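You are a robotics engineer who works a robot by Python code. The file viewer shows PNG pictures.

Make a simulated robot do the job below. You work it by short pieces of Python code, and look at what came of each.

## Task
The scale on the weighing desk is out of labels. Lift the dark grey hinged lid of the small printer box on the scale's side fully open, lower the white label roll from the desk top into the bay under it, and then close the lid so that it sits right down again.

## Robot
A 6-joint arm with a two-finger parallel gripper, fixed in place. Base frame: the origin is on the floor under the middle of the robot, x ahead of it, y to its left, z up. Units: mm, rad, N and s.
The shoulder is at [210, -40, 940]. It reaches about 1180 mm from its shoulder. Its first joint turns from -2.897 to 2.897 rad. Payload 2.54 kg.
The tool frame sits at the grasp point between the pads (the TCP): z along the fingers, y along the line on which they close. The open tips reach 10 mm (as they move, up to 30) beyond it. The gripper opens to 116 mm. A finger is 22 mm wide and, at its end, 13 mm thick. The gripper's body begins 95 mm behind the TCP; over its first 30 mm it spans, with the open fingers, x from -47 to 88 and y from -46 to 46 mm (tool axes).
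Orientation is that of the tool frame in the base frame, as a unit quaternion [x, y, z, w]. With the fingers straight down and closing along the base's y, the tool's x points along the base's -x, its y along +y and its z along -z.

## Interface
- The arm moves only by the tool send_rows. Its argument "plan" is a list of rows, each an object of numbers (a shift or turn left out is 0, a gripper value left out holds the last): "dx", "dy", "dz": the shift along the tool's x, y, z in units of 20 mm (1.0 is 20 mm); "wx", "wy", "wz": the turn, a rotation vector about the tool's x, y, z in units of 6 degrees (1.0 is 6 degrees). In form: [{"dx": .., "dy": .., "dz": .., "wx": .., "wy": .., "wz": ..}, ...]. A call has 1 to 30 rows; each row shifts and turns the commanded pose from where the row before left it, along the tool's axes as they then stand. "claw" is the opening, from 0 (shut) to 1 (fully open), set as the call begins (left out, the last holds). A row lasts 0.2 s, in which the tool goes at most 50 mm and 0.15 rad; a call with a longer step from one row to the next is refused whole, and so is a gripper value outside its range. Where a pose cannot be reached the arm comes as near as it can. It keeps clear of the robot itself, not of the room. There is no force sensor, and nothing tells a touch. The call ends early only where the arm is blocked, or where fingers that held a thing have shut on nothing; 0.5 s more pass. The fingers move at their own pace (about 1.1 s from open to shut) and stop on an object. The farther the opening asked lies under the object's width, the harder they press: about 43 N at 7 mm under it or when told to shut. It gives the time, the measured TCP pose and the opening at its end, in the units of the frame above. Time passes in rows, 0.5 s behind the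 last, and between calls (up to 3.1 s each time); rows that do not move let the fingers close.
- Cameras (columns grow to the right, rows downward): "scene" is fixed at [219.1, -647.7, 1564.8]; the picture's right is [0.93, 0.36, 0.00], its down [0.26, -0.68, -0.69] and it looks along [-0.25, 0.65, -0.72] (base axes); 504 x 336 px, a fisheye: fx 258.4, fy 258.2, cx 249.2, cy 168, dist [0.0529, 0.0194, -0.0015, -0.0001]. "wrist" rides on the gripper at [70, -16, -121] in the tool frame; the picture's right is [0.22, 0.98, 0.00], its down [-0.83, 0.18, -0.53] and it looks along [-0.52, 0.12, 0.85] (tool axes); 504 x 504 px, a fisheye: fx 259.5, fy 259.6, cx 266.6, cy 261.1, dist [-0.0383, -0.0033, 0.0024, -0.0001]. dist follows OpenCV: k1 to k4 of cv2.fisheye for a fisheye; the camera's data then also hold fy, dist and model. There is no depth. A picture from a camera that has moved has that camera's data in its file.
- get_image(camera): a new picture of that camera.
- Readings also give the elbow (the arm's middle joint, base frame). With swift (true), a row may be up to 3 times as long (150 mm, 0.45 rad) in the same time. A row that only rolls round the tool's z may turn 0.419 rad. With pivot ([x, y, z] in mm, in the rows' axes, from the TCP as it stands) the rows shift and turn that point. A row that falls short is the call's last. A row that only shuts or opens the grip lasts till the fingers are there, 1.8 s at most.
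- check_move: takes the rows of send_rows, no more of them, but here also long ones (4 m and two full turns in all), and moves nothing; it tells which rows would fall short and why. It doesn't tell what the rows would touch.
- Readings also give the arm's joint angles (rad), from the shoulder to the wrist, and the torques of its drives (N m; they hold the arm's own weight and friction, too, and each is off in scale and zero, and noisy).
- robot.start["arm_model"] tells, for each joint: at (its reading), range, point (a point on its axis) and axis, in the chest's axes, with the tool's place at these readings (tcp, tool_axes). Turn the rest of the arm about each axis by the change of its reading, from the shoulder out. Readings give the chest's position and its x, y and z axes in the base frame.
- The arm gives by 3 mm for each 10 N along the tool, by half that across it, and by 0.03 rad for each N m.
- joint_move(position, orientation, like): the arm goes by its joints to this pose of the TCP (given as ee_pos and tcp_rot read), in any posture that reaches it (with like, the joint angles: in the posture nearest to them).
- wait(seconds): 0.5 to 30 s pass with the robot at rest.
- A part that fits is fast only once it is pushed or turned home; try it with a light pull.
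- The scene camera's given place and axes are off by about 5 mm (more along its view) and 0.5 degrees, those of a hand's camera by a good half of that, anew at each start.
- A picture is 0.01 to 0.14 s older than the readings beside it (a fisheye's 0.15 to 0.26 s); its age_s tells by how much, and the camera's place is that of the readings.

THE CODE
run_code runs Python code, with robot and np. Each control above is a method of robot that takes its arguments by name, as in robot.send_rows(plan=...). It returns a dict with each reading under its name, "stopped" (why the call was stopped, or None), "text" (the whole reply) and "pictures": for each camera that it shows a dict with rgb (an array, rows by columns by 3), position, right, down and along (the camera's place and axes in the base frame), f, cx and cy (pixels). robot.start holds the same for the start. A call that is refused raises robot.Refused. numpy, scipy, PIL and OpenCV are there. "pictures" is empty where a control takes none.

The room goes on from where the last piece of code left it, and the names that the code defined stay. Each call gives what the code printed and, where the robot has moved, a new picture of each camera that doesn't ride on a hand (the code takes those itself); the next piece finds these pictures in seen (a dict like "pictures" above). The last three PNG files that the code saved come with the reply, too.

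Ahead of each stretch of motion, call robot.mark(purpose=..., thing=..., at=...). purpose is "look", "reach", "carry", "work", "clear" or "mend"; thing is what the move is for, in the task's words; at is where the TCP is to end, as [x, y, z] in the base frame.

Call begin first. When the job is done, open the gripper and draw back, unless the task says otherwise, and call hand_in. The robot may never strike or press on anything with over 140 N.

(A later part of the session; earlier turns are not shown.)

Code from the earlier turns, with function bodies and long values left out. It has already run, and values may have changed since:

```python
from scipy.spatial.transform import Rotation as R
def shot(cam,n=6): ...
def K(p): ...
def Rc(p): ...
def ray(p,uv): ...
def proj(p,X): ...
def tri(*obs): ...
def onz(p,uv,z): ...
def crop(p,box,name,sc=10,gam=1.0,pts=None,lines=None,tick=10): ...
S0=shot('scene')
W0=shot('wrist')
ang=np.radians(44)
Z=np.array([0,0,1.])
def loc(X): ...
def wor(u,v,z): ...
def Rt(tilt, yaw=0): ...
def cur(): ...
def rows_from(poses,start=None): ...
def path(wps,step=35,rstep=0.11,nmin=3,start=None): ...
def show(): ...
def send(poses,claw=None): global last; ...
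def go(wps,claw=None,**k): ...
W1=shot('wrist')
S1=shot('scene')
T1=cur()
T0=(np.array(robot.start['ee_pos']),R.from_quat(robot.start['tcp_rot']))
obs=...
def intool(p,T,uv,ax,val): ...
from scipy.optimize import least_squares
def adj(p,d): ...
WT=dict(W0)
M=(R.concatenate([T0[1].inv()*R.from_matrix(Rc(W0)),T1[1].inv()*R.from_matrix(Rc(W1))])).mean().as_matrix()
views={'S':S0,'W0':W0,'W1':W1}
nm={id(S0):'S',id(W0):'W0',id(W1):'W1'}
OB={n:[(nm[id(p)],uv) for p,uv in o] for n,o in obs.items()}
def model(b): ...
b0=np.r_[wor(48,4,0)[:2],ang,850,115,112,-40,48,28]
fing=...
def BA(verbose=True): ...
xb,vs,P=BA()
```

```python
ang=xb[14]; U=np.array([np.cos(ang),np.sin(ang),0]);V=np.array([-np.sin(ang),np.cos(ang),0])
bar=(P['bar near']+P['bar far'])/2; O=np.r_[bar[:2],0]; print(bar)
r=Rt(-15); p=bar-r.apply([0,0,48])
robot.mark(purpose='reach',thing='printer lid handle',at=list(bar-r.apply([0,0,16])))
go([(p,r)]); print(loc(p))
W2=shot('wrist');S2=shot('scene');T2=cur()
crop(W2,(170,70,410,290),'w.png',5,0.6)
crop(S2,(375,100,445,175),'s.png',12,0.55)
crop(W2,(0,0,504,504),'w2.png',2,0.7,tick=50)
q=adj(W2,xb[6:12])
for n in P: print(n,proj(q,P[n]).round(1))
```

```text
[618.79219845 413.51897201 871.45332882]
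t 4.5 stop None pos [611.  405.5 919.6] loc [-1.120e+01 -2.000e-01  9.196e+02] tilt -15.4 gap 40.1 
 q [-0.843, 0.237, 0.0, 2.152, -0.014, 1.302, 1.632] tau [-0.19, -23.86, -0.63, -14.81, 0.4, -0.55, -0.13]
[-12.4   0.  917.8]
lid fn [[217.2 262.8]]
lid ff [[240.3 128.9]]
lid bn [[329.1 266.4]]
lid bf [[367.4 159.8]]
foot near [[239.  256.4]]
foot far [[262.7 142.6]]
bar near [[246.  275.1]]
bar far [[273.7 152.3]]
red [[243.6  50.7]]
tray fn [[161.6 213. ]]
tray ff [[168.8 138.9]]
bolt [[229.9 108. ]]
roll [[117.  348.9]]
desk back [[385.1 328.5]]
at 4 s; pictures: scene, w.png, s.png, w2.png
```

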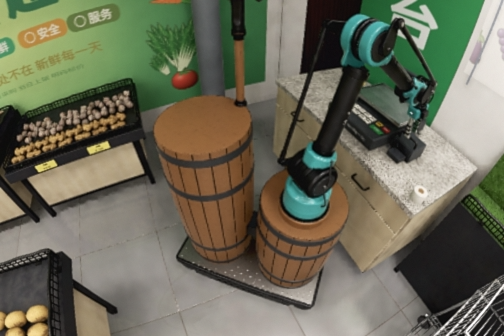

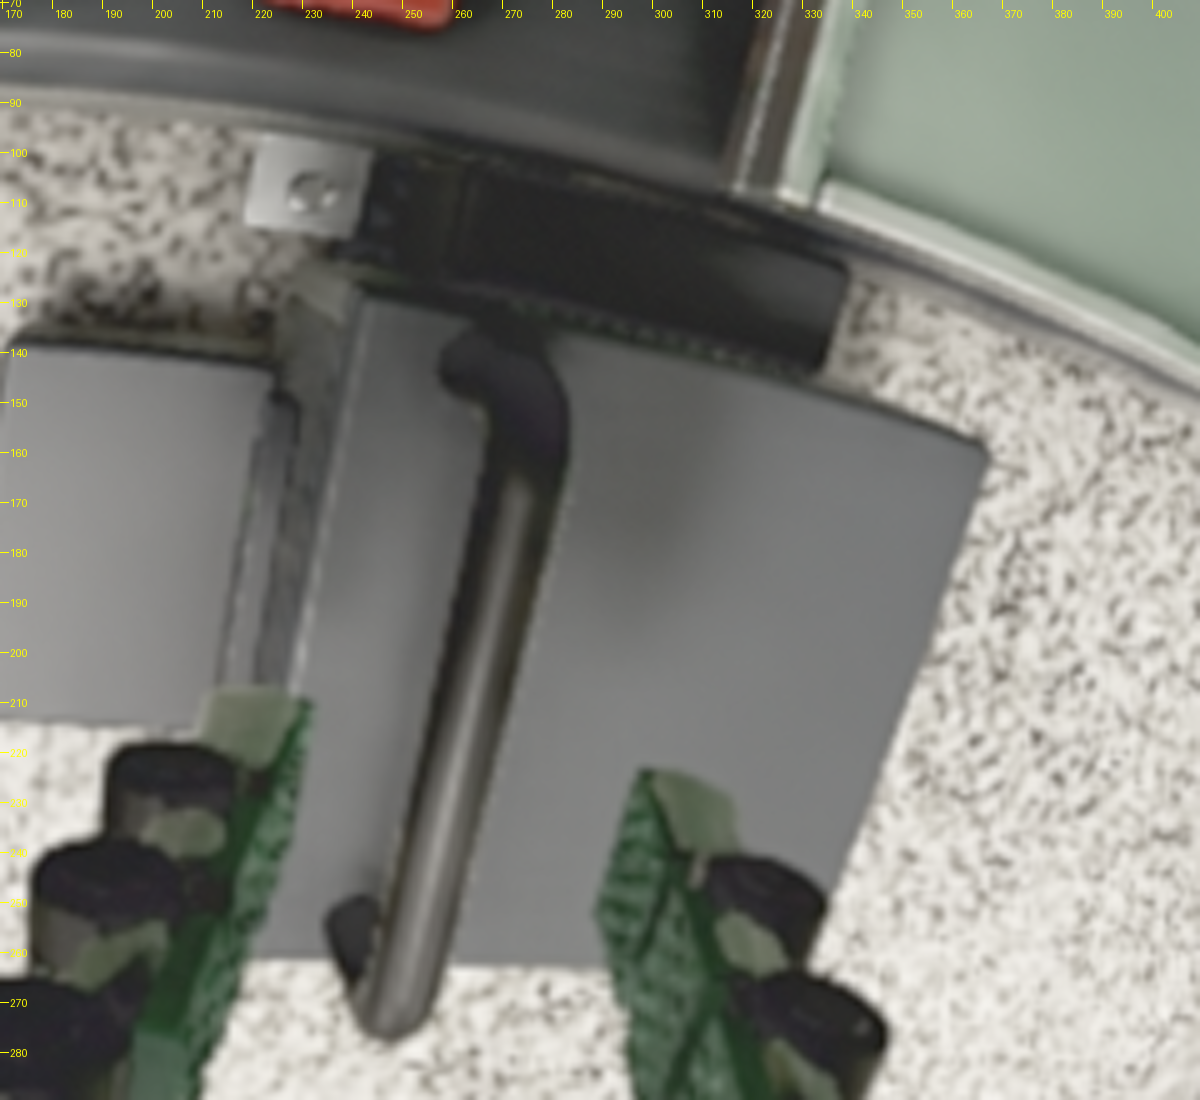

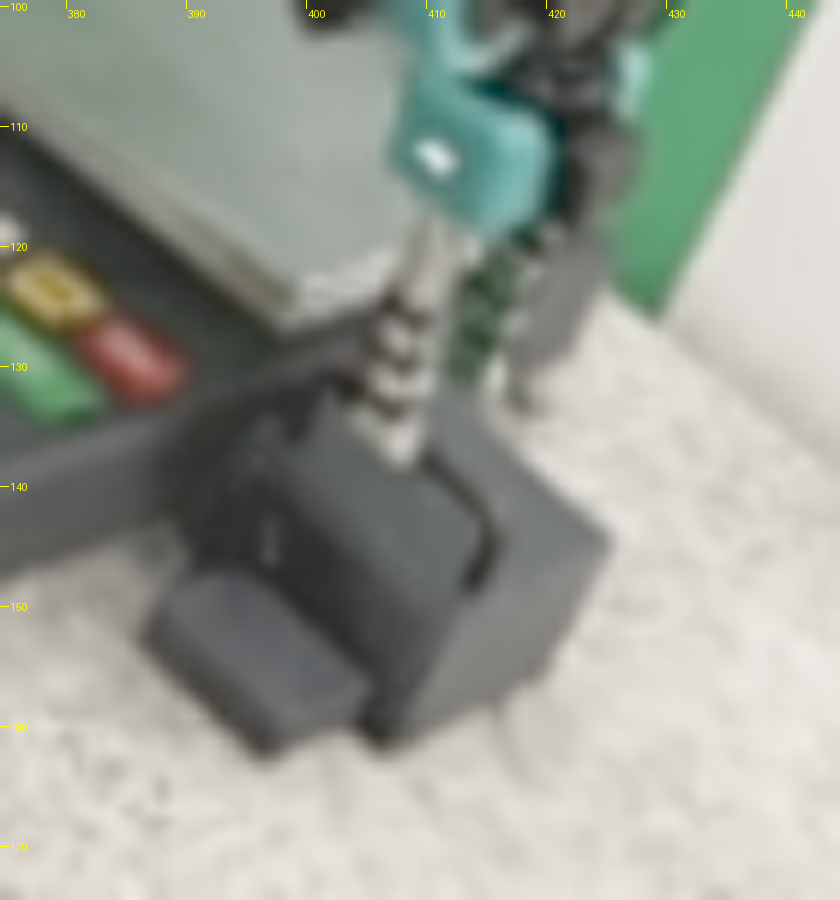

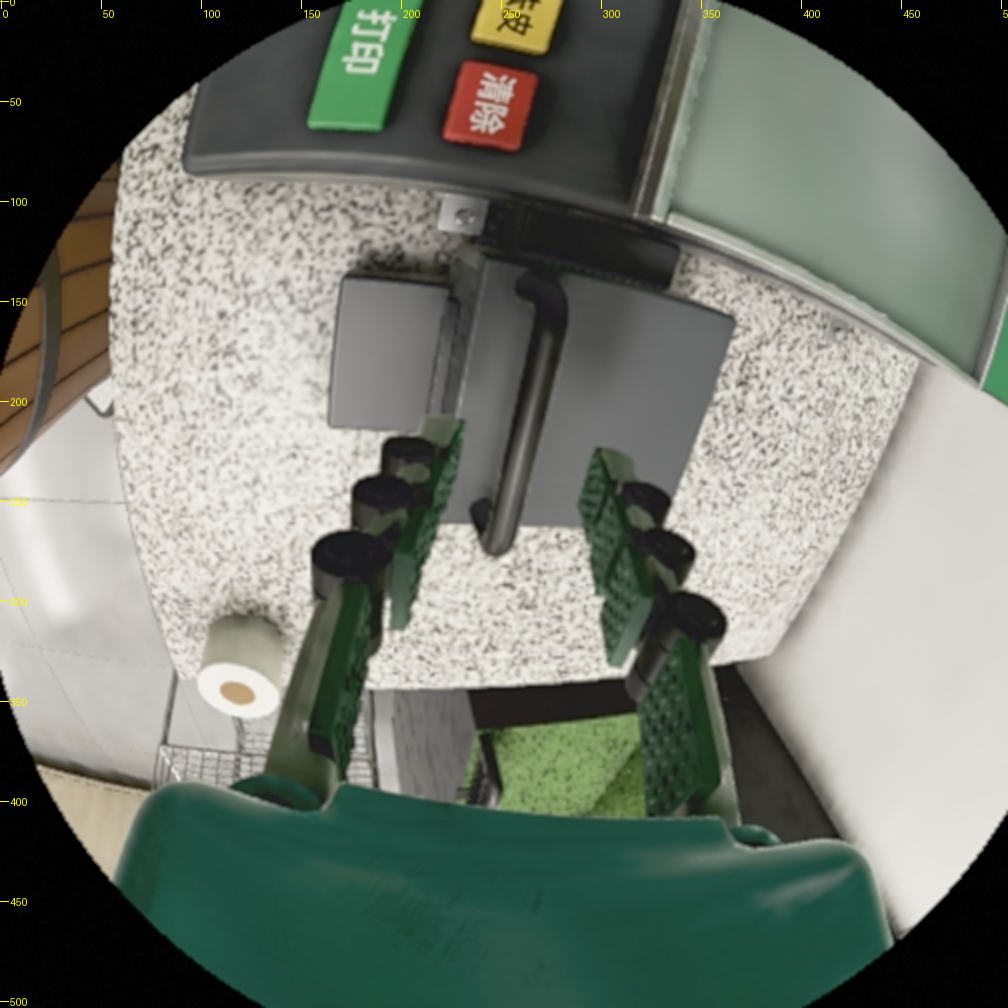

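```python
np.set_printoptions(suppress=True)
views['W2']=W2
for n,uv in {'lid ff':(241.5,128),'lid bf':(367,159),'foot near':(240,254.5),'foot far':(263.5,142.5),'bar near':(247.3,272),'bar far':(275,151),'red':(244.5,52),'tray fn':(163.7,212.5),'tray ff':(171,138.5),'bolt':(231.7,107.8),'roll':(118.5,346),'desk back':(385.5,326.5)}.items(): OB[n].append(('W2',uv))
xb,vs,P=BA()
q=vs['W2']
bar=(P['bar near']+P['bar far'])/2; print(bar)
for uv in [(258,200),(272,203),(250,240),(262.5,242)]: print(loc(onz(q,uv,bar[2])))
print(T2[1].inv().apply(bar-T2[0]))
```

```text
cost 20.383479668777554 scene [-0.38   2.51  -0.036 -0.004  0.001  0.007] wrist [ 3.043  0.026  2.667  0.002 -0.    -0.003] tips [ 9.5 28.3]
box [647.74 442.2    0.79 837.95 116.4  116.71 -39.27  50.57  29.99] 45.031024745637815
lid fn [-17.5 -58.6 838. ] [array([ 1.2, -0.1]), array([0.1, 0.8]), array([-1. , -0.4])]
lid ff [-17.4  58.1 838. ] [array([0.2, 0.1]), array([ 0.3, -0.3]), array([0.1, 0.3])]
lid bn [ 98.9 -58.6 838. ] [array([-0.1, -0.1]), array([ 0.1, -0.3])]
lid bf [ 99.   58.1 838. ] [array([-0. , -0.6]), array([ 0., -0.]), array([0.1, 0. ])]
foot near [  1.5 -50.8 838. ] [array([-0.7,  0.5]), array([-0.5, -0.5]), array([0.2, 0.6]), array([ 0.2, -0.2])]
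foot far [  1.5  50.4 838. ] [array([-0.7,  0.7]), array([-0. , -0.4]), array([0.5, 0.4]), array([ 0.3, -0.5])]
bar near [  1.5 -48.8 867.9] [array([-0.1,  0.3]), array([-0.2, -0.7]), array([0.7, 0.7]), array([-0.1,  0.4])]
bar far [  1.5  48.4 867.9] [array([-1.1,  0.5]), array([-0.4, -2.1]), array([0.1, 1.3]), array([-0.4,  0.4])]
red [-28.2 118.9 837.5] [array([-0.2, -0.1]), array([-0., -0.]), array([-0.2,  0.3]), array([ 0.1, -0.2])]
tray fn [-72.7 -39.4 780.4] [array([1. , 0.1]), array([-0.4,  1. ]), array([-0.2, -0.3]), array([-0.2, -0.4])]
tray ff [-72.1  37.4 780. ] [array([-0.6, -0.2]), array([ 0. , -0.1]), array([0.2, 0.3]), array([-0.1, -0.1])]
bolt [-17.1  73.8 756.3] [array([ 0.3, -0.4]), array([0.3, 0.3]), array([-0.2, -0. ])]
roll [-144.6 -231.2  805.6] [array([-0.8,  0.1]), array([-0. , -0.5]), array([ 0.5, -0.1]), array([-0. ,  0.5])]
desk back [ 402.6 -286.1  755.3] [array([-0.3,  0.5]), array([0.3, 0.2]), array([ 0.1, -0.3]), array([-0.1,  0.4])]
[619.98949232 414.42266546 867.93719209]
[ -2.3  12.7 867.9]
[  8.3  11.7 867.9]
[ -1.7 -19.1 867.9]
[  8.3 -20.2 867.9]
[-0.17007207 -1.48046911 53.1718905 ]
at 4 s; pictures: none, as the robot has not moved
```

```python
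O=wor(2.6,0,0); bar=wor(0,0,868)
r=Rt(-15); p=bar-r.apply([0,0,16])
robot.mark(purpose='reach',thing='printer lid handle',at=list(p))
go([(p,r)]); print(loc(p))
last=robot.send_rows(plan=[{'dx':0}],claw=6/116); show()
W3=shot('wrist');S3=shot('scene');T3=cur()
crop(W3,(170,90,410,320),'w.png',5,0.6)
crop(S3,(375,100,445,175),'s.png',12,0.55)
q=adj(W3,xb[6:12])
for n in P: print(n,proj(q,P[n]).round(1))
```

```text
t 5.8 stop None pos [618.7 412.9 882.7] loc [ -3.1  -0.4 882.7] tilt -15.1 gap 40.1 
 q [-0.843, 0.309, 0.0, 2.239, -0.019, 1.307, 1.623] tau [-0.49, -24.4, -0.41, -13.12, 0.26, -0.46, -0.01]
[ -4.1  -0.  883.5]
t 7.9 stop None pos [617.7 411.5 882.8] loc [ -4.8  -0.7 882.8] tilt -14.9 gap 11.2 
 q [-0.845, 0.309, 0.0, 2.238, -0.019, 1.311, 1.628] tau [0.56, -23.02, -0.76, -14.55, 0.56, -1.21, -0.45]
lid fn [[212.6 285.3]]
lid ff [[239.2 129. ]]
lid bn [[339.  286.8]]
lid bf [[387.4 168.2]]
foot near [[237.8 278.2]]
foot far [[266.8 146.2]]
bar near [[245.4 303. ]]
bar far [[280.5 159.7]]
red [[244.   35.2]]
tray fn [[151.1 225.5]]
tray ff [[157.7 140.8]]
bolt [[229.4 104.6]]
roll [[109.  364.9]]
desk back [[390.9 339.4]]
at 8 s; pictures: scene, w.png, s.png
```

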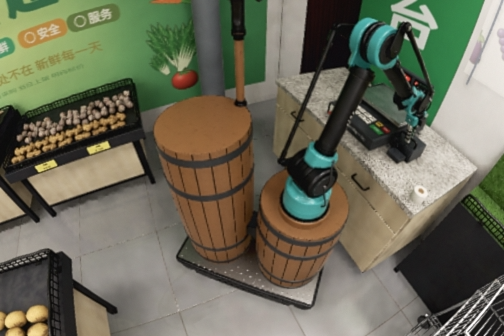

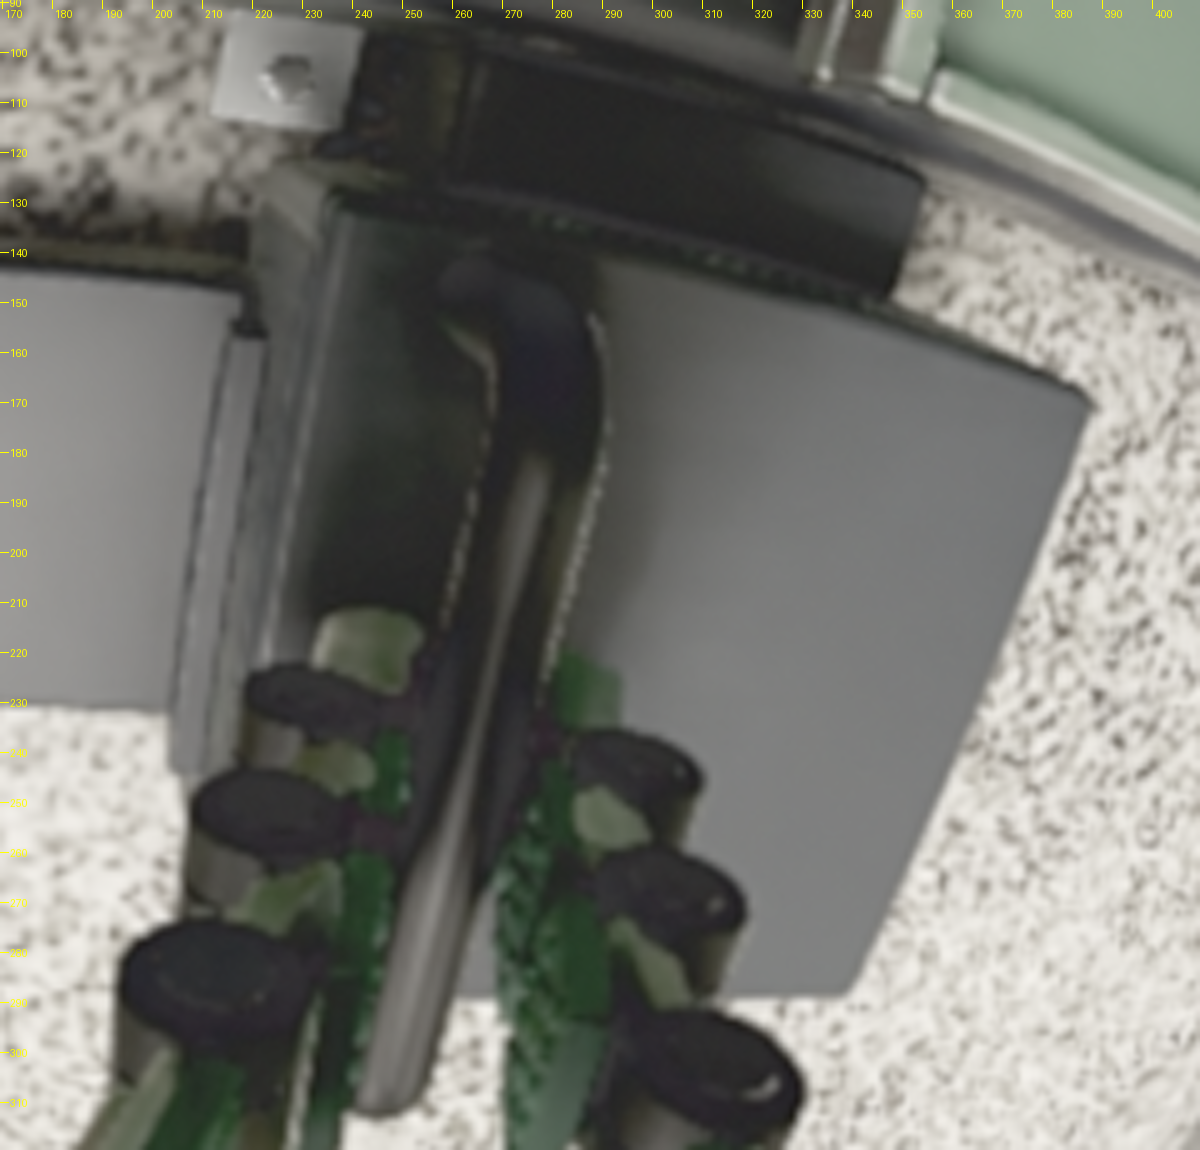

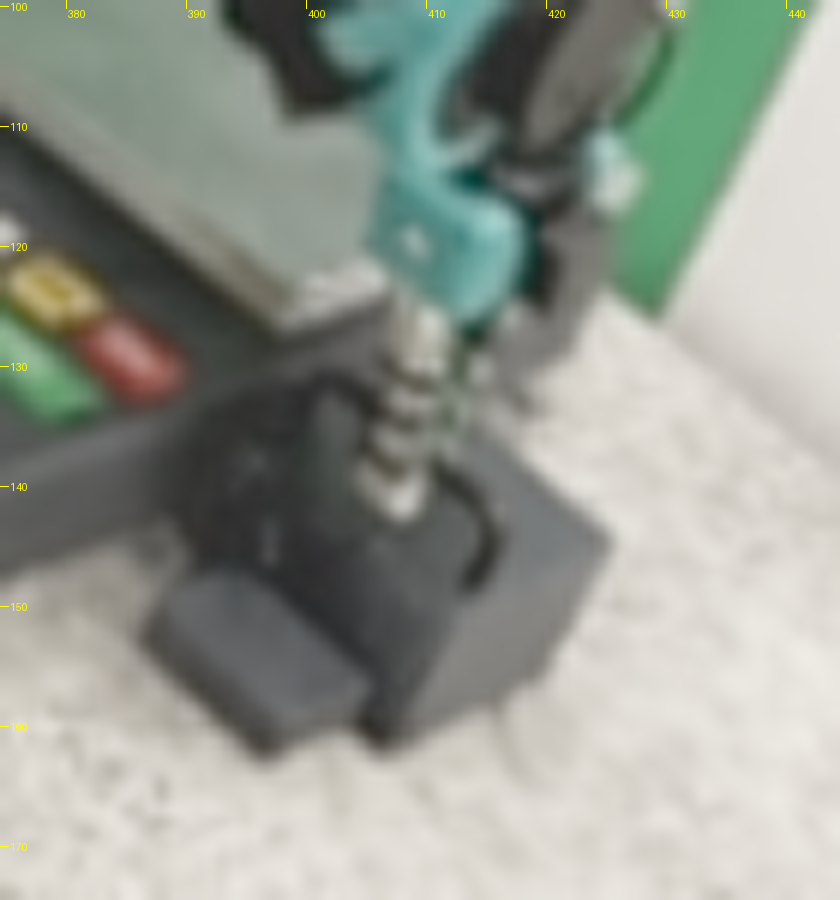

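```python
bar0=T3[0]+T3[1].apply([0,0,16]); print(loc(bar0))
H=wor(96,0,835)
def lidpt(X,a,h=None):
    h=H if h is None else h
    return h+R.from_rotvec(V*np.radians(a)).apply(np.array(X)-h)
def tl(a): return min(-15+a*38/100,24)
def lidpose(a,d=16):
    r=Rt(tl(a)); return (lidpt(bar0,a)-r.apply([0,0,d]),r)
print(robot.check_move(plan=rows_from([lidpose(a) for a in range(10,125,10)]))['text'])
robot.mark(purpose='work',thing='printer lid',at=list(lidpose(100)[0]))
send([lidpose(a) for a in (2,6,12,19,26,33,40,46,50)]); print(loc(lidpose(50)[0]),tl(50))
W4=shot('wrist');S4=shot('scene');T4=cur()
def lidlines(a,h=None): return [[lidpt(P[n],a,h) for n in ('lid fn','lid ff','lid bf','lid bn','lid fn')],[lidpt(P[n],a,h) for n in ('foot near','bar near','bar far','foot far')]]
crop(adj(W4,xb[6:12]),(130,90,400,340),'w.png',4,0.6,lines=lidlines(50))
crop(adj(S4,xb[:6]),(375,100,445,175),'s.png',12,0.55,lines=lidlines(50))
```

```text
[ -0.7  -0.7 867.3]
every row is in reach
t 10.0 stop None pos [664.3 458.8 944.9] loc [ 61.6  -0.2 944.9] tilt 4.0 gap 12.5 
 q [-0.833, 0.518, 0.0, 1.923, 0.0, 1.642, 1.618] tau [-0.29, -33.79, -0.63, -15.84, 0.26, -0.22, -0.34]
[ 59.7  -0.7 945.8] 4.0
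at 10 s; pictures: scene, w.png, s.png
```

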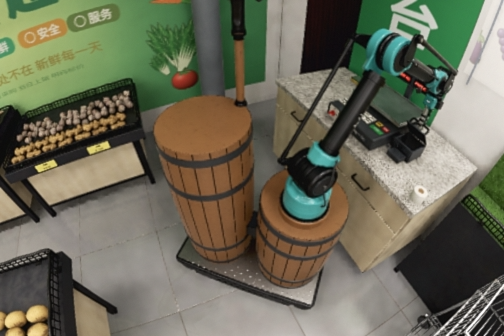

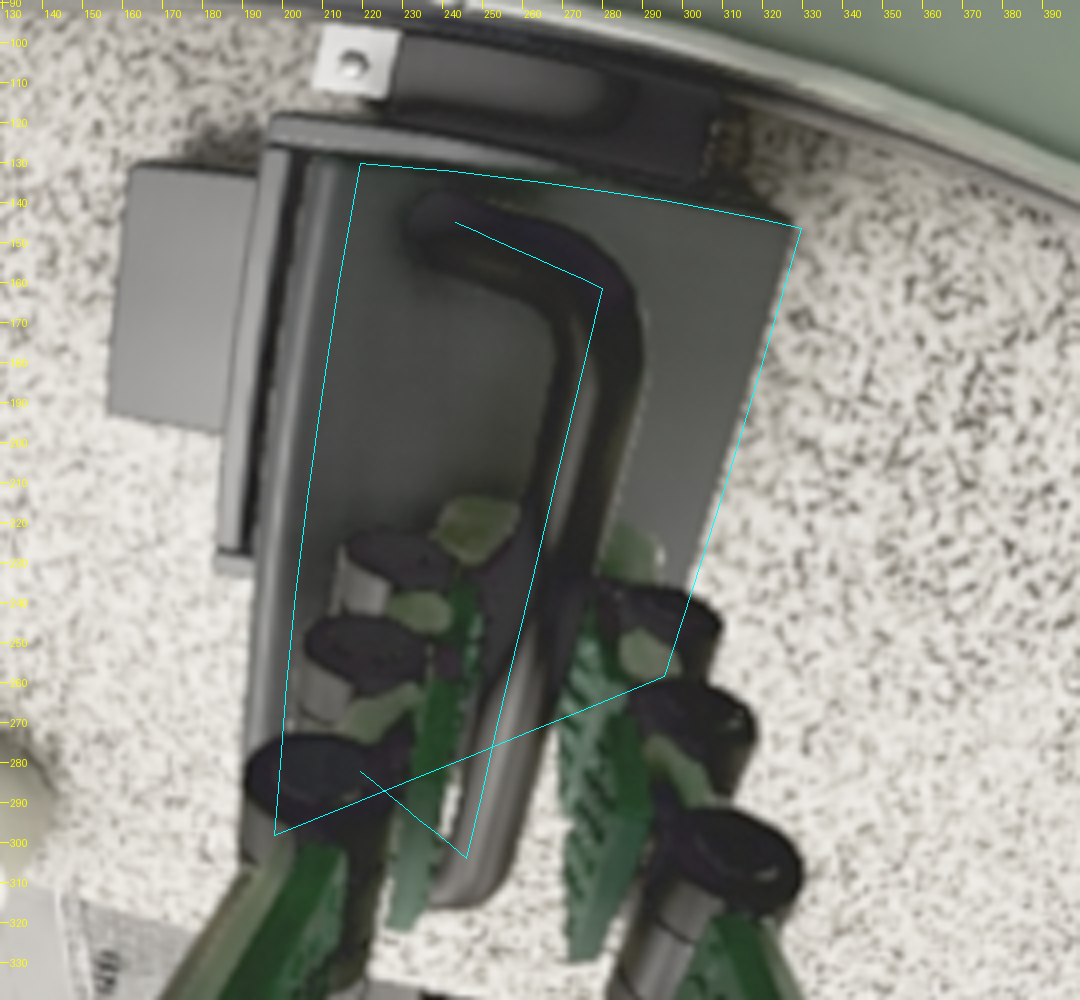

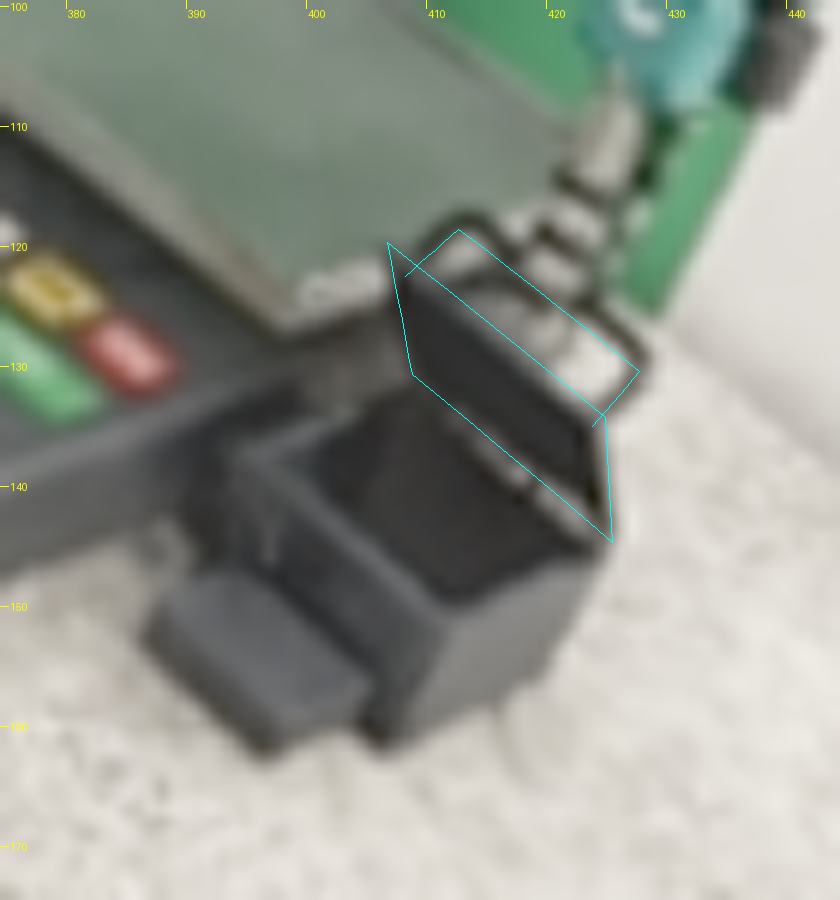

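```python
crop(W4,(180,105,345,330),'w.png',6,0.5)
crop(W4,(0,0,504,504),'w2.png',2,0.7,tick=50)
q4=adj(W4,xb[6:12]);q3=adj(W3,xb[6:12])
def onv(p,uv,v):
    d=ray(p,uv); return loc(p['position']+d*(v-(p['position']-O)@V)/(d@V))
print('lid ff top',onv(q4,(214,129),58),'bottom',onv(q4,(206,128),58),'bf',onv(q4,(329,147),58),'foot',onv(q4,(238,146),50.5))
print('rim ff',onv(q4,(198,118.5),58),loc(onz(q4,(198,118.5),832)),loc(onz(q4,(183,232.5),832)))
for n,uv in {'tray ff':(162.5,131.5),'tray fn':(156,192.5),'bolt':(217.5,105.5)}.items(): print(n,proj(q4,P[n]),uv)
```

```text
lid ff top [ 18.8  58.  919.9] bottom [ 14.2  58.  920.5] bf [ 96.   58.  846.3] foot [ 34.2  50.5 920.1]
rim ff [-24.8  58.  821.9] [-21.4  58.5 832. ] [-22.2 -60.5 832. ]
tray ff [[167.29258437 130.95402296]] (162.5, 131.5)
tray fn [[160.44318893 191.51609901]] (156, 192.5)
bolt [[222.58192558 106.21310018]] (217.5, 105.5)
at 10 s; pictures: w.png, w2.png
```

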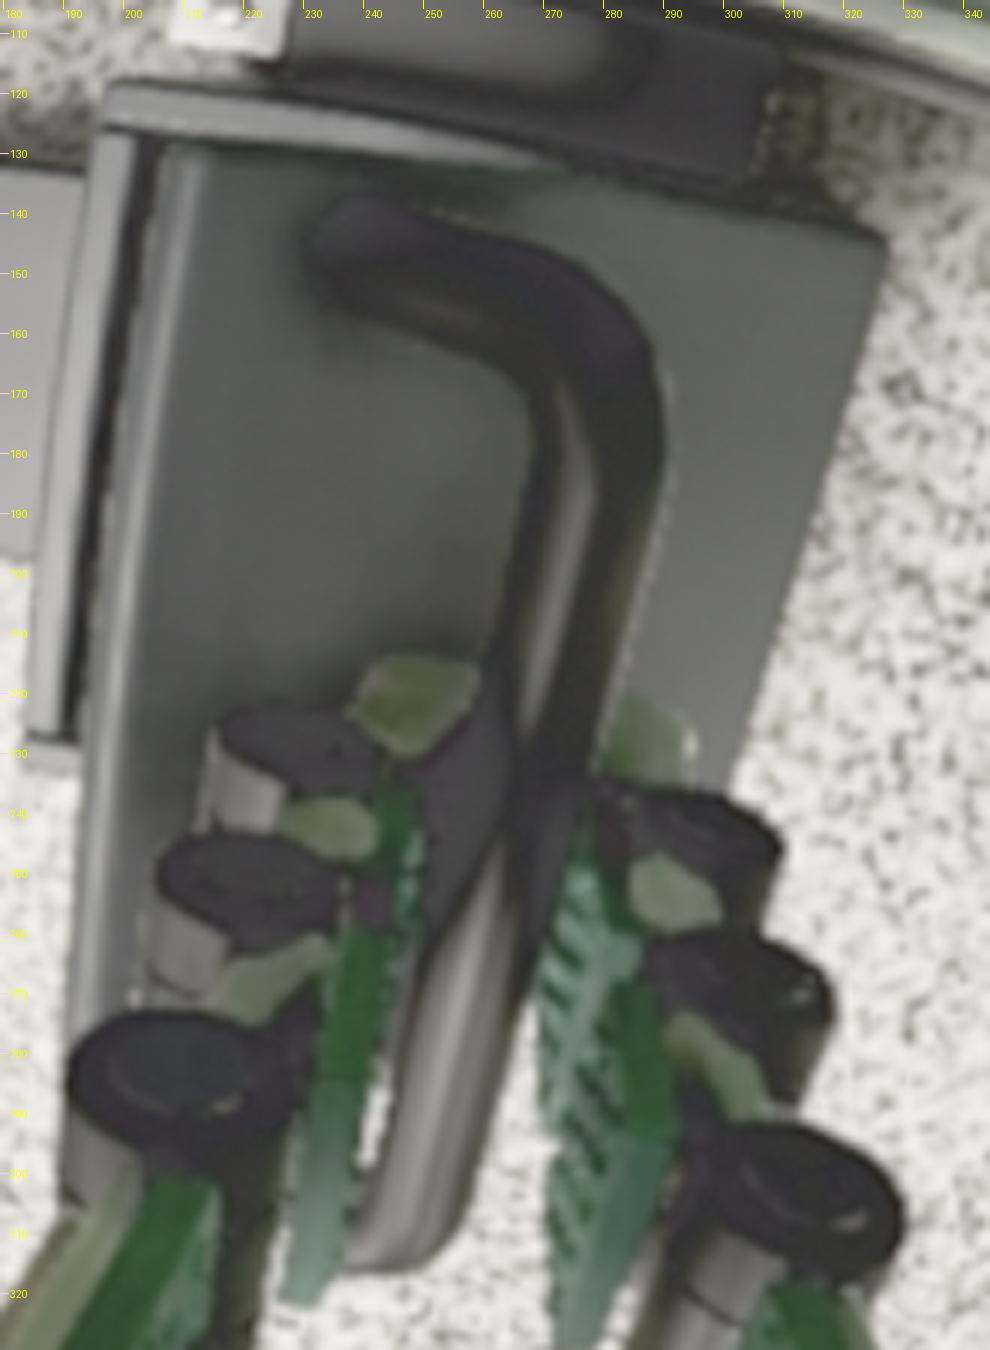

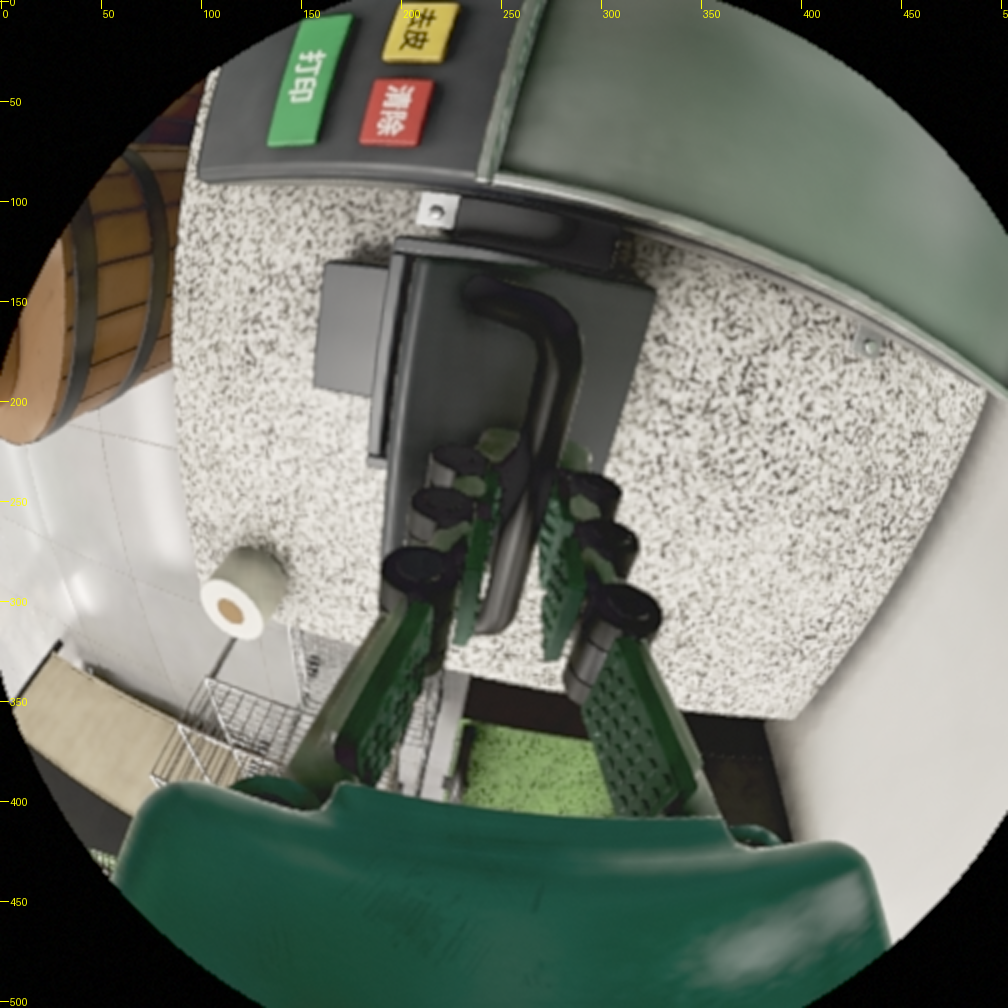

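```python
views['W3']=W3;views['W4']=W4
for n,uv in {'lid ff':(237.5,131),'lid bf':(388,170),'lid bn':(338.5,288.5),'bolt':(227.7,105.5)}.items(): OB[n].append(('W3',uv))
for n,uv in {'tray ff':(162.5,131.5),'tray fn':(156,192.5),'bolt':(217.5,105.5),'roll':(114.7,305),'desk back':(396.5,359),'red':(198,55.5)}.items(): OB[n].append(('W4',uv))
OB['bolt2']=[('W1',(404.5,156)),('W2',(419.5,163.7)),('W4',(434.7,173))]
def BA(verbose=True,sr=0.007):
    free=[n for n in OB if n not in model(b0)]; ws=[k for k in views if k!='S']
    x0=np.r_[np.zeros(12),b0,10,28,np.zeros(6*len(ws)),np.concatenate([tri(*[(views[k],uv) for k,uv in OB[n]])[0] for n in free])]
    def unpack(x):
        vs={'S':adj(views['S'],x[:6])}
        for i,k in enumerate(ws): vs[k]=adj(views[k],x[6:12]+x[23+6*i:29+6*i])
        P=model(x[12:21]); o=23+6*len(ws)
        for i,n in enumerate(free):P[n]=x[o+3*i:o+3*i+3]
        return vs,P
    def res(x):
        vs,P=unpack(x); r=[x[:3]/5,x[3:6]/0.008,x[6:9]/3,x[9:12]/0.005,[(x[21]-10)/1.5]]
        for i in range(len(ws)): r+= [x[23+6*i:26+6*i]/1.0,x[26+6*i:29+6*i]/sr]
        for n,o in OB.items():
            for k,uv in o: r.append((proj(vs[k],P[n])[0]-uv)/(1.5 if n[:3] in('bar','foo','des') else 0.6))
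        wt=adj(WT,x[6:12])
        for uv,a,b,i in fing: r.append((proj(wt,[a,b,x[21+i]])[0]-uv)/1.5)
        return np.concatenate(r)
    s=least_squares(res,x0,x_scale='jac'); x=s.x; vs,P=unpack(x)
    print('cost',s.cost,'scene',x[:6].round(3),'wrist',x[6:12].round(3),'tips',x[21:23].round(1)); print('box',x[12:21].round(2),np.degrees(x[14]))
    print(x[23:23+6*len(ws)].reshape(-1,6).round(3))
    if verbose:
        for n in P: print(n,loc(P[n]),[(proj(vs[k],P[n])[0]-uv).round(1).tolist() for k,uv in OB[n]])
    return x,vs,P
xb,vs,P=BA()
q4=vs['W4'];q3=vs['W3']
print('lid ff top',onv(q4,(214,129),58),'bottom',onv(q4,(206,128),58),'bf',onv(q4,(327.5,144.5),58),'foot',onv(q4,(238,146),50.5))
# bar from its two edges: direction and distance for a 12 mm bar
def barfit(q,L,Rr,d=12):
    c=loc(q['position']); a=[np.mean([np.arctan2(ray(q,uv)@U,-ray(q,uv)[2]) for uv in E]) for E in (L,Rr)]
    m=np.mean(a);dist=d/2/np.sin(abs(a[1]-a[0])/2); return c,np.degrees(m).round(2),dist.round(1),(c[0]+dist*np.sin(m)).round(1),(c[2]-dist*np.cos(m)).round(1)
print(barfit(q3,[(264,190),(260.5,205),(242,303)],[(286.5,195),(281,215),(257,303)]))
print(barfit(q4,[(266,190),(262.5,205),(241,300)],[(288.5,192),(283,215),(260,300)]))
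for q,uv in((vs['W1'],(262,236.7)),(vs['W2'],(247,277.7)),(q3,(246,312.5)),(q4,(243,316.5))):
    print([onv(q,uv,v) for v in(-50,-53,-56)])
```

```text
cost 28.19045262498475 scene [ 0.199  2.058  0.338 -0.005  0.001  0.005] wrist [ 2.866 -0.366  2.706 -0.     0.001 -0.002] tips [ 9.5 28.2]
box [647.2  441.24   0.79 839.91 115.87 115.96 -39.05  50.4   29.67] 45.05425497684913
[[-0.08  -0.124 -0.025  0.002 -0.001 -0.004]
 [ 0.139  0.19   0.406  0.001  0.001 -0.002]
 [ 0.252  0.607 -1.697 -0.004 -0.005 -0.001]
 [ 0.212 -0.608  0.333  0.001 -0.    -0.001]
 [-0.104 -0.147  0.971 -0.     0.009  0.004]]
lid fn [-20.8 -58.5 839.9] [[1.1, -0.2], [0.2, 0.8], [-1.1, -0.5]]
lid ff [-20.9  57.4 839.9] [[0.2, 0.2], [0.3, -0.1], [-0.1, 0.3], [0.2, -0.1]]
lid bn [ 95.  -58.5 839.9] [[-0.1, -0.1], [0.1, -0.3], [0.1, 0.1]]
lid bf [ 95.   57.5 839.9] [[-0.1, -0.5], [0.2, 0.2], [0.4, -0.2], [-0.4, -0.1]]
foot near [ -1.9 -50.9 839.9] [[-0.7, 0.5], [-0.5, -0.5], [0.1, 0.7], [0.4, -0.2]]
foot far [ -2.   49.9 839.9] [[-0.7, 0.6], [0.0, -0.3], [0.6, 0.4], [0.3, -0.7]]
bar near [ -1.9 -48.9 869.6] [[-0.1, 0.3], [-0.2, -0.8], [0.6, 0.8], [-0.1, 0.3]]
bar far [ -2.   47.9 869.6] [[-1.0, 0.4], [-0.4, -2.0], [0.2, 1.4], [-0.6, 0.5]]
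red [-30.6 119.1 835.1] [[-0.4, 0.4], [-0.2, -0.4], [0.1, 0.0], [0.4, -0.5], [-0.3, 0.7]]
tray fn [-75.9 -39.8 783.1] [[1.1, -0.0], [-0.4, 1.1], [-0.4, -0.1], [-0.2, -0.2], [0.2, -0.3]]
tray ff [-75.3  36.7 782.7] [[-0.5, -0.4], [0.1, 0.0], [0.2, 0.4], [-0.3, 0.0], [0.3, -0.2]]
bolt [-21.1  72.9 760.6] [[0.5, -0.2], [0.2, 0.2], [-0.5, -0.3], [0.1, 0.0], [0.1, 0.4]]
roll [-147.5 -231.3  808. ] [[-0.7, 0.1], [-0.2, -0.6], [0.3, 0.1], [0.5, 0.4], [-0.3, -0.3]]
desk back [ 397.7 -285.5  758.1] [[-0.4, 0.5], [0.0, 0.1], [0.1, -0.2], [0.3, -0.2], [-0.3, 0.4]]
bolt2 [267.8  73.5 752.9] [[-0.1, -0.5], [-0.2, 0.8], [0.2, -0.3]]
lid ff top [ 21.  58. 922.] bottom [ 16.6  58.  922.6] bf [101.6  58.  816.8] foot [ 35.8  50.5 920.9]
(array([-46.1,  69.8, 992.1]), np.float64(20.74), np.float64(139.8), np.float64(3.4), np.float64(861.4))
(array([  56.6,   70.2, 1062.8]), np.float64(2.42), np.float64(131.8), np.float64(62.2), np.float64(931.1))
[array([ -4.1, -50. , 876.4]), array([ -2.1, -53. , 870.7]), array([ -0.1, -56. , 865. ])]
[array([ -3.1, -50. , 875.2]), array([ -1.8, -53. , 871.3]), array([ -0.5, -56. , 867.5])]
[array([ -1.6, -50. , 874.9]), array([ -0.5, -53. , 872. ]), array([  0.6, -56. , 869. ])]
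[array([ 59.6, -50. , 941.3]), array([ 59.7, -53. , 938.2]), array([ 59.7, -56. , 935.2])]
at 10 s; pictures: none, as the robot has not moved
```

```python
H=wor(96,0,838)
bar0=lidpt(T4[0]+T4[1].apply([0,0,11]),-50); print(loc(bar0))
def lidpose(a,d=11):
    r=Rt(tl(a)); return (lidpt(bar0,a)-r.apply([0,0,d]),r)
robot.mark(purpose='work',thing='printer lid',at=list(lidpose(100)[0]))
send([lidpose(a,d) for a,d in ((53,11),(59,11),(66,11.5),(73,12),(80,12.5),(86,13),(91,13))]); print(loc(lidpose(91,13)[0]),tl(91))
W5=shot('wrist');S5=shot('scene');T5=cur()
crop(adj(W5,xb[6:12]),(80,80,380,340),'w.png',4,0.6,lines=lidlines(91),pts=[P[n] for n in('bolt','tray ff','tray fn','roll')])
crop(adj(S5,xb[:6]),(380,90,460,175),'s.png',12,0.55,lines=lidlines(91))
```

```text
[ -0.1  -0.2 872.7]
t 12.0 stop None pos [717.7 510.  943.2] loc [135.6  -1.8 943.2] tilt 19.6 gap 11.4 
 q [-0.824, 0.864, 0.0, 1.71, 0.009, 1.913, 1.613] tau [0.78, -42.97, -0.17, -20.1, 0.63, -0.01, -0.45]
[136.7  -0.2 945.7] 19.58
at 12 s; pictures: scene, w.png, s.png
```

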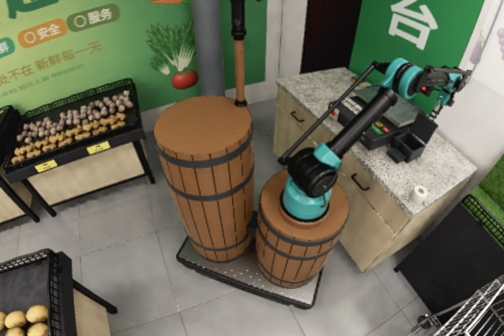

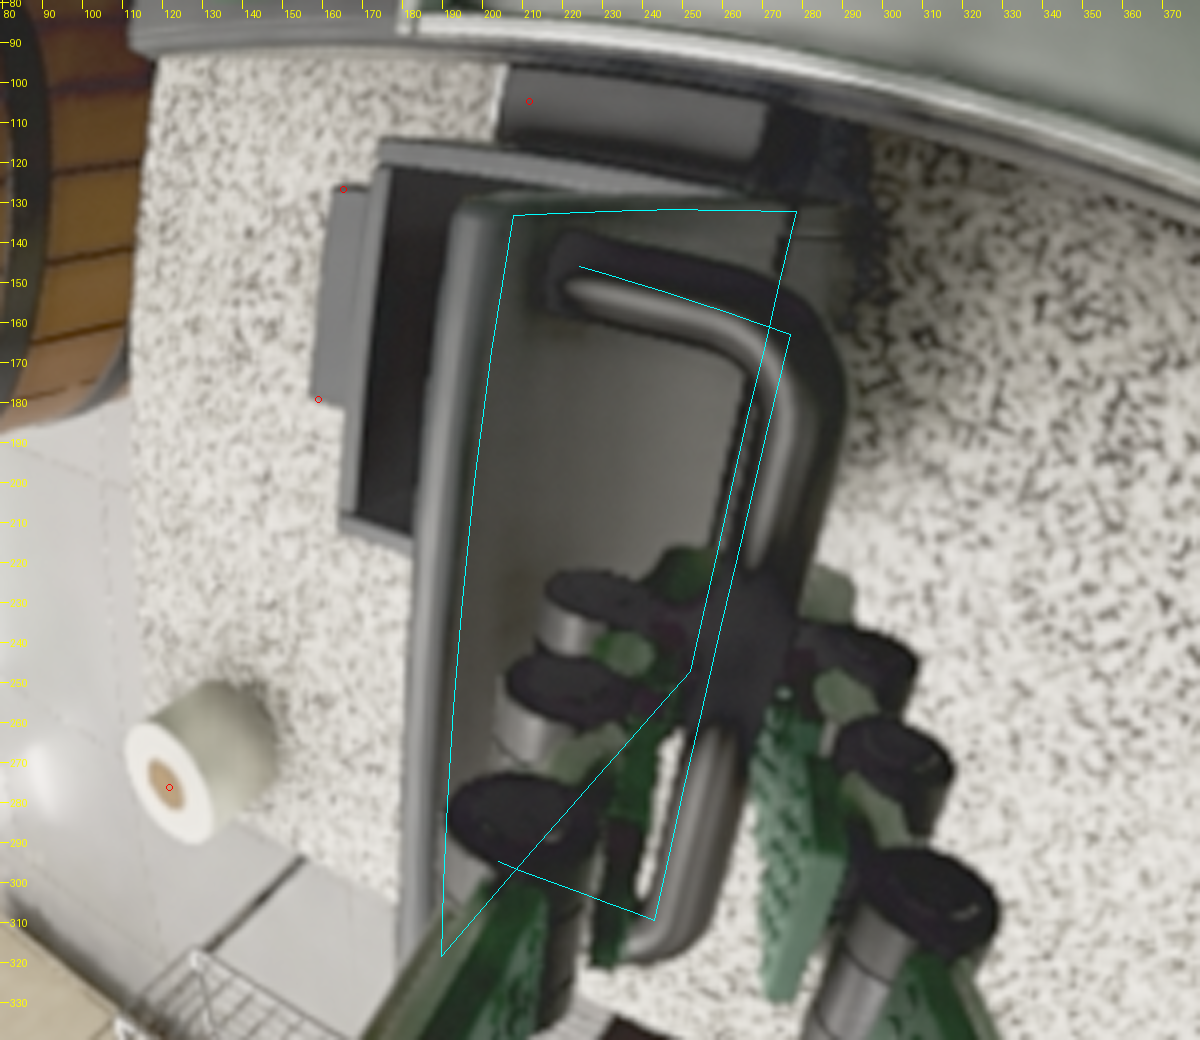

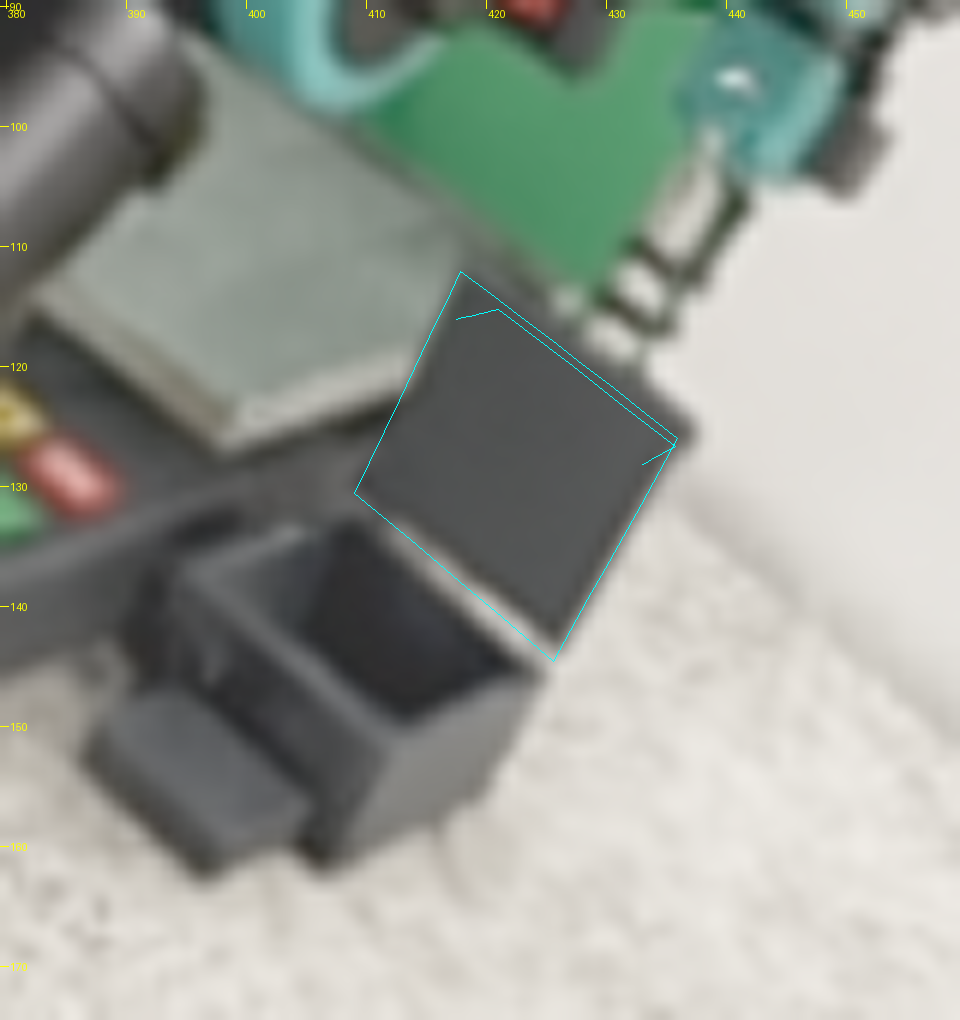

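```python
print(onv(adj(W5,xb[6:12]),(238,319.5),-55.5))
for a in (96,100.5):
    send([lidpose(a-2.2,13.5),lidpose(a,14)]); print(a,loc(lidpose(a,14)[0]),tl(a))
    if abs(last['joint torques'][5])>1.5 or last['stopped']: break
W6=shot('wrist');S6=shot('scene');T6=cur()
crop(adj(W6,xb[6:12]),(80,80,380,340),'w.png',4,0.6,lines=lidlines(a),pts=[P[n] for n in('bolt','tray ff','tray fn','roll')])
crop(adj(S6,xb[:6]),(380,90,460,175),'s.png',12,0.55,lines=lidlines(a))
```

```text
[128.5 -55.5 939.5]
t 12.8 stop None pos [721.4 517.2 938.8] loc [143.3   0.7 938.8] tilt 21.6 gap 11.9 
 q [-0.824, 0.918, 0.0, 1.679, 0.01, 1.948, 1.611] tau [-3.0, -46.85, -0.34, -23.54, 1.32, -0.36, -0.35]
96 [145.7  -0.2 943. ] 21.479999999999997
t 13.4 stop None pos [727.3 520.9 941.9] loc [150.1  -0.9 941.9] tilt 23.2 gap 11.3 
 q [-0.82, 0.962, 0.0, 1.641, 0.024, 1.974, 1.613] tau [-0.53, -41.66, -0.46, -22.49, 0.87, -3.89, -0.36]
100.5 [153.2  -0.2 939. ] 23.189999999999998
at 13 s; pictures: scene, w.png, s.png
```

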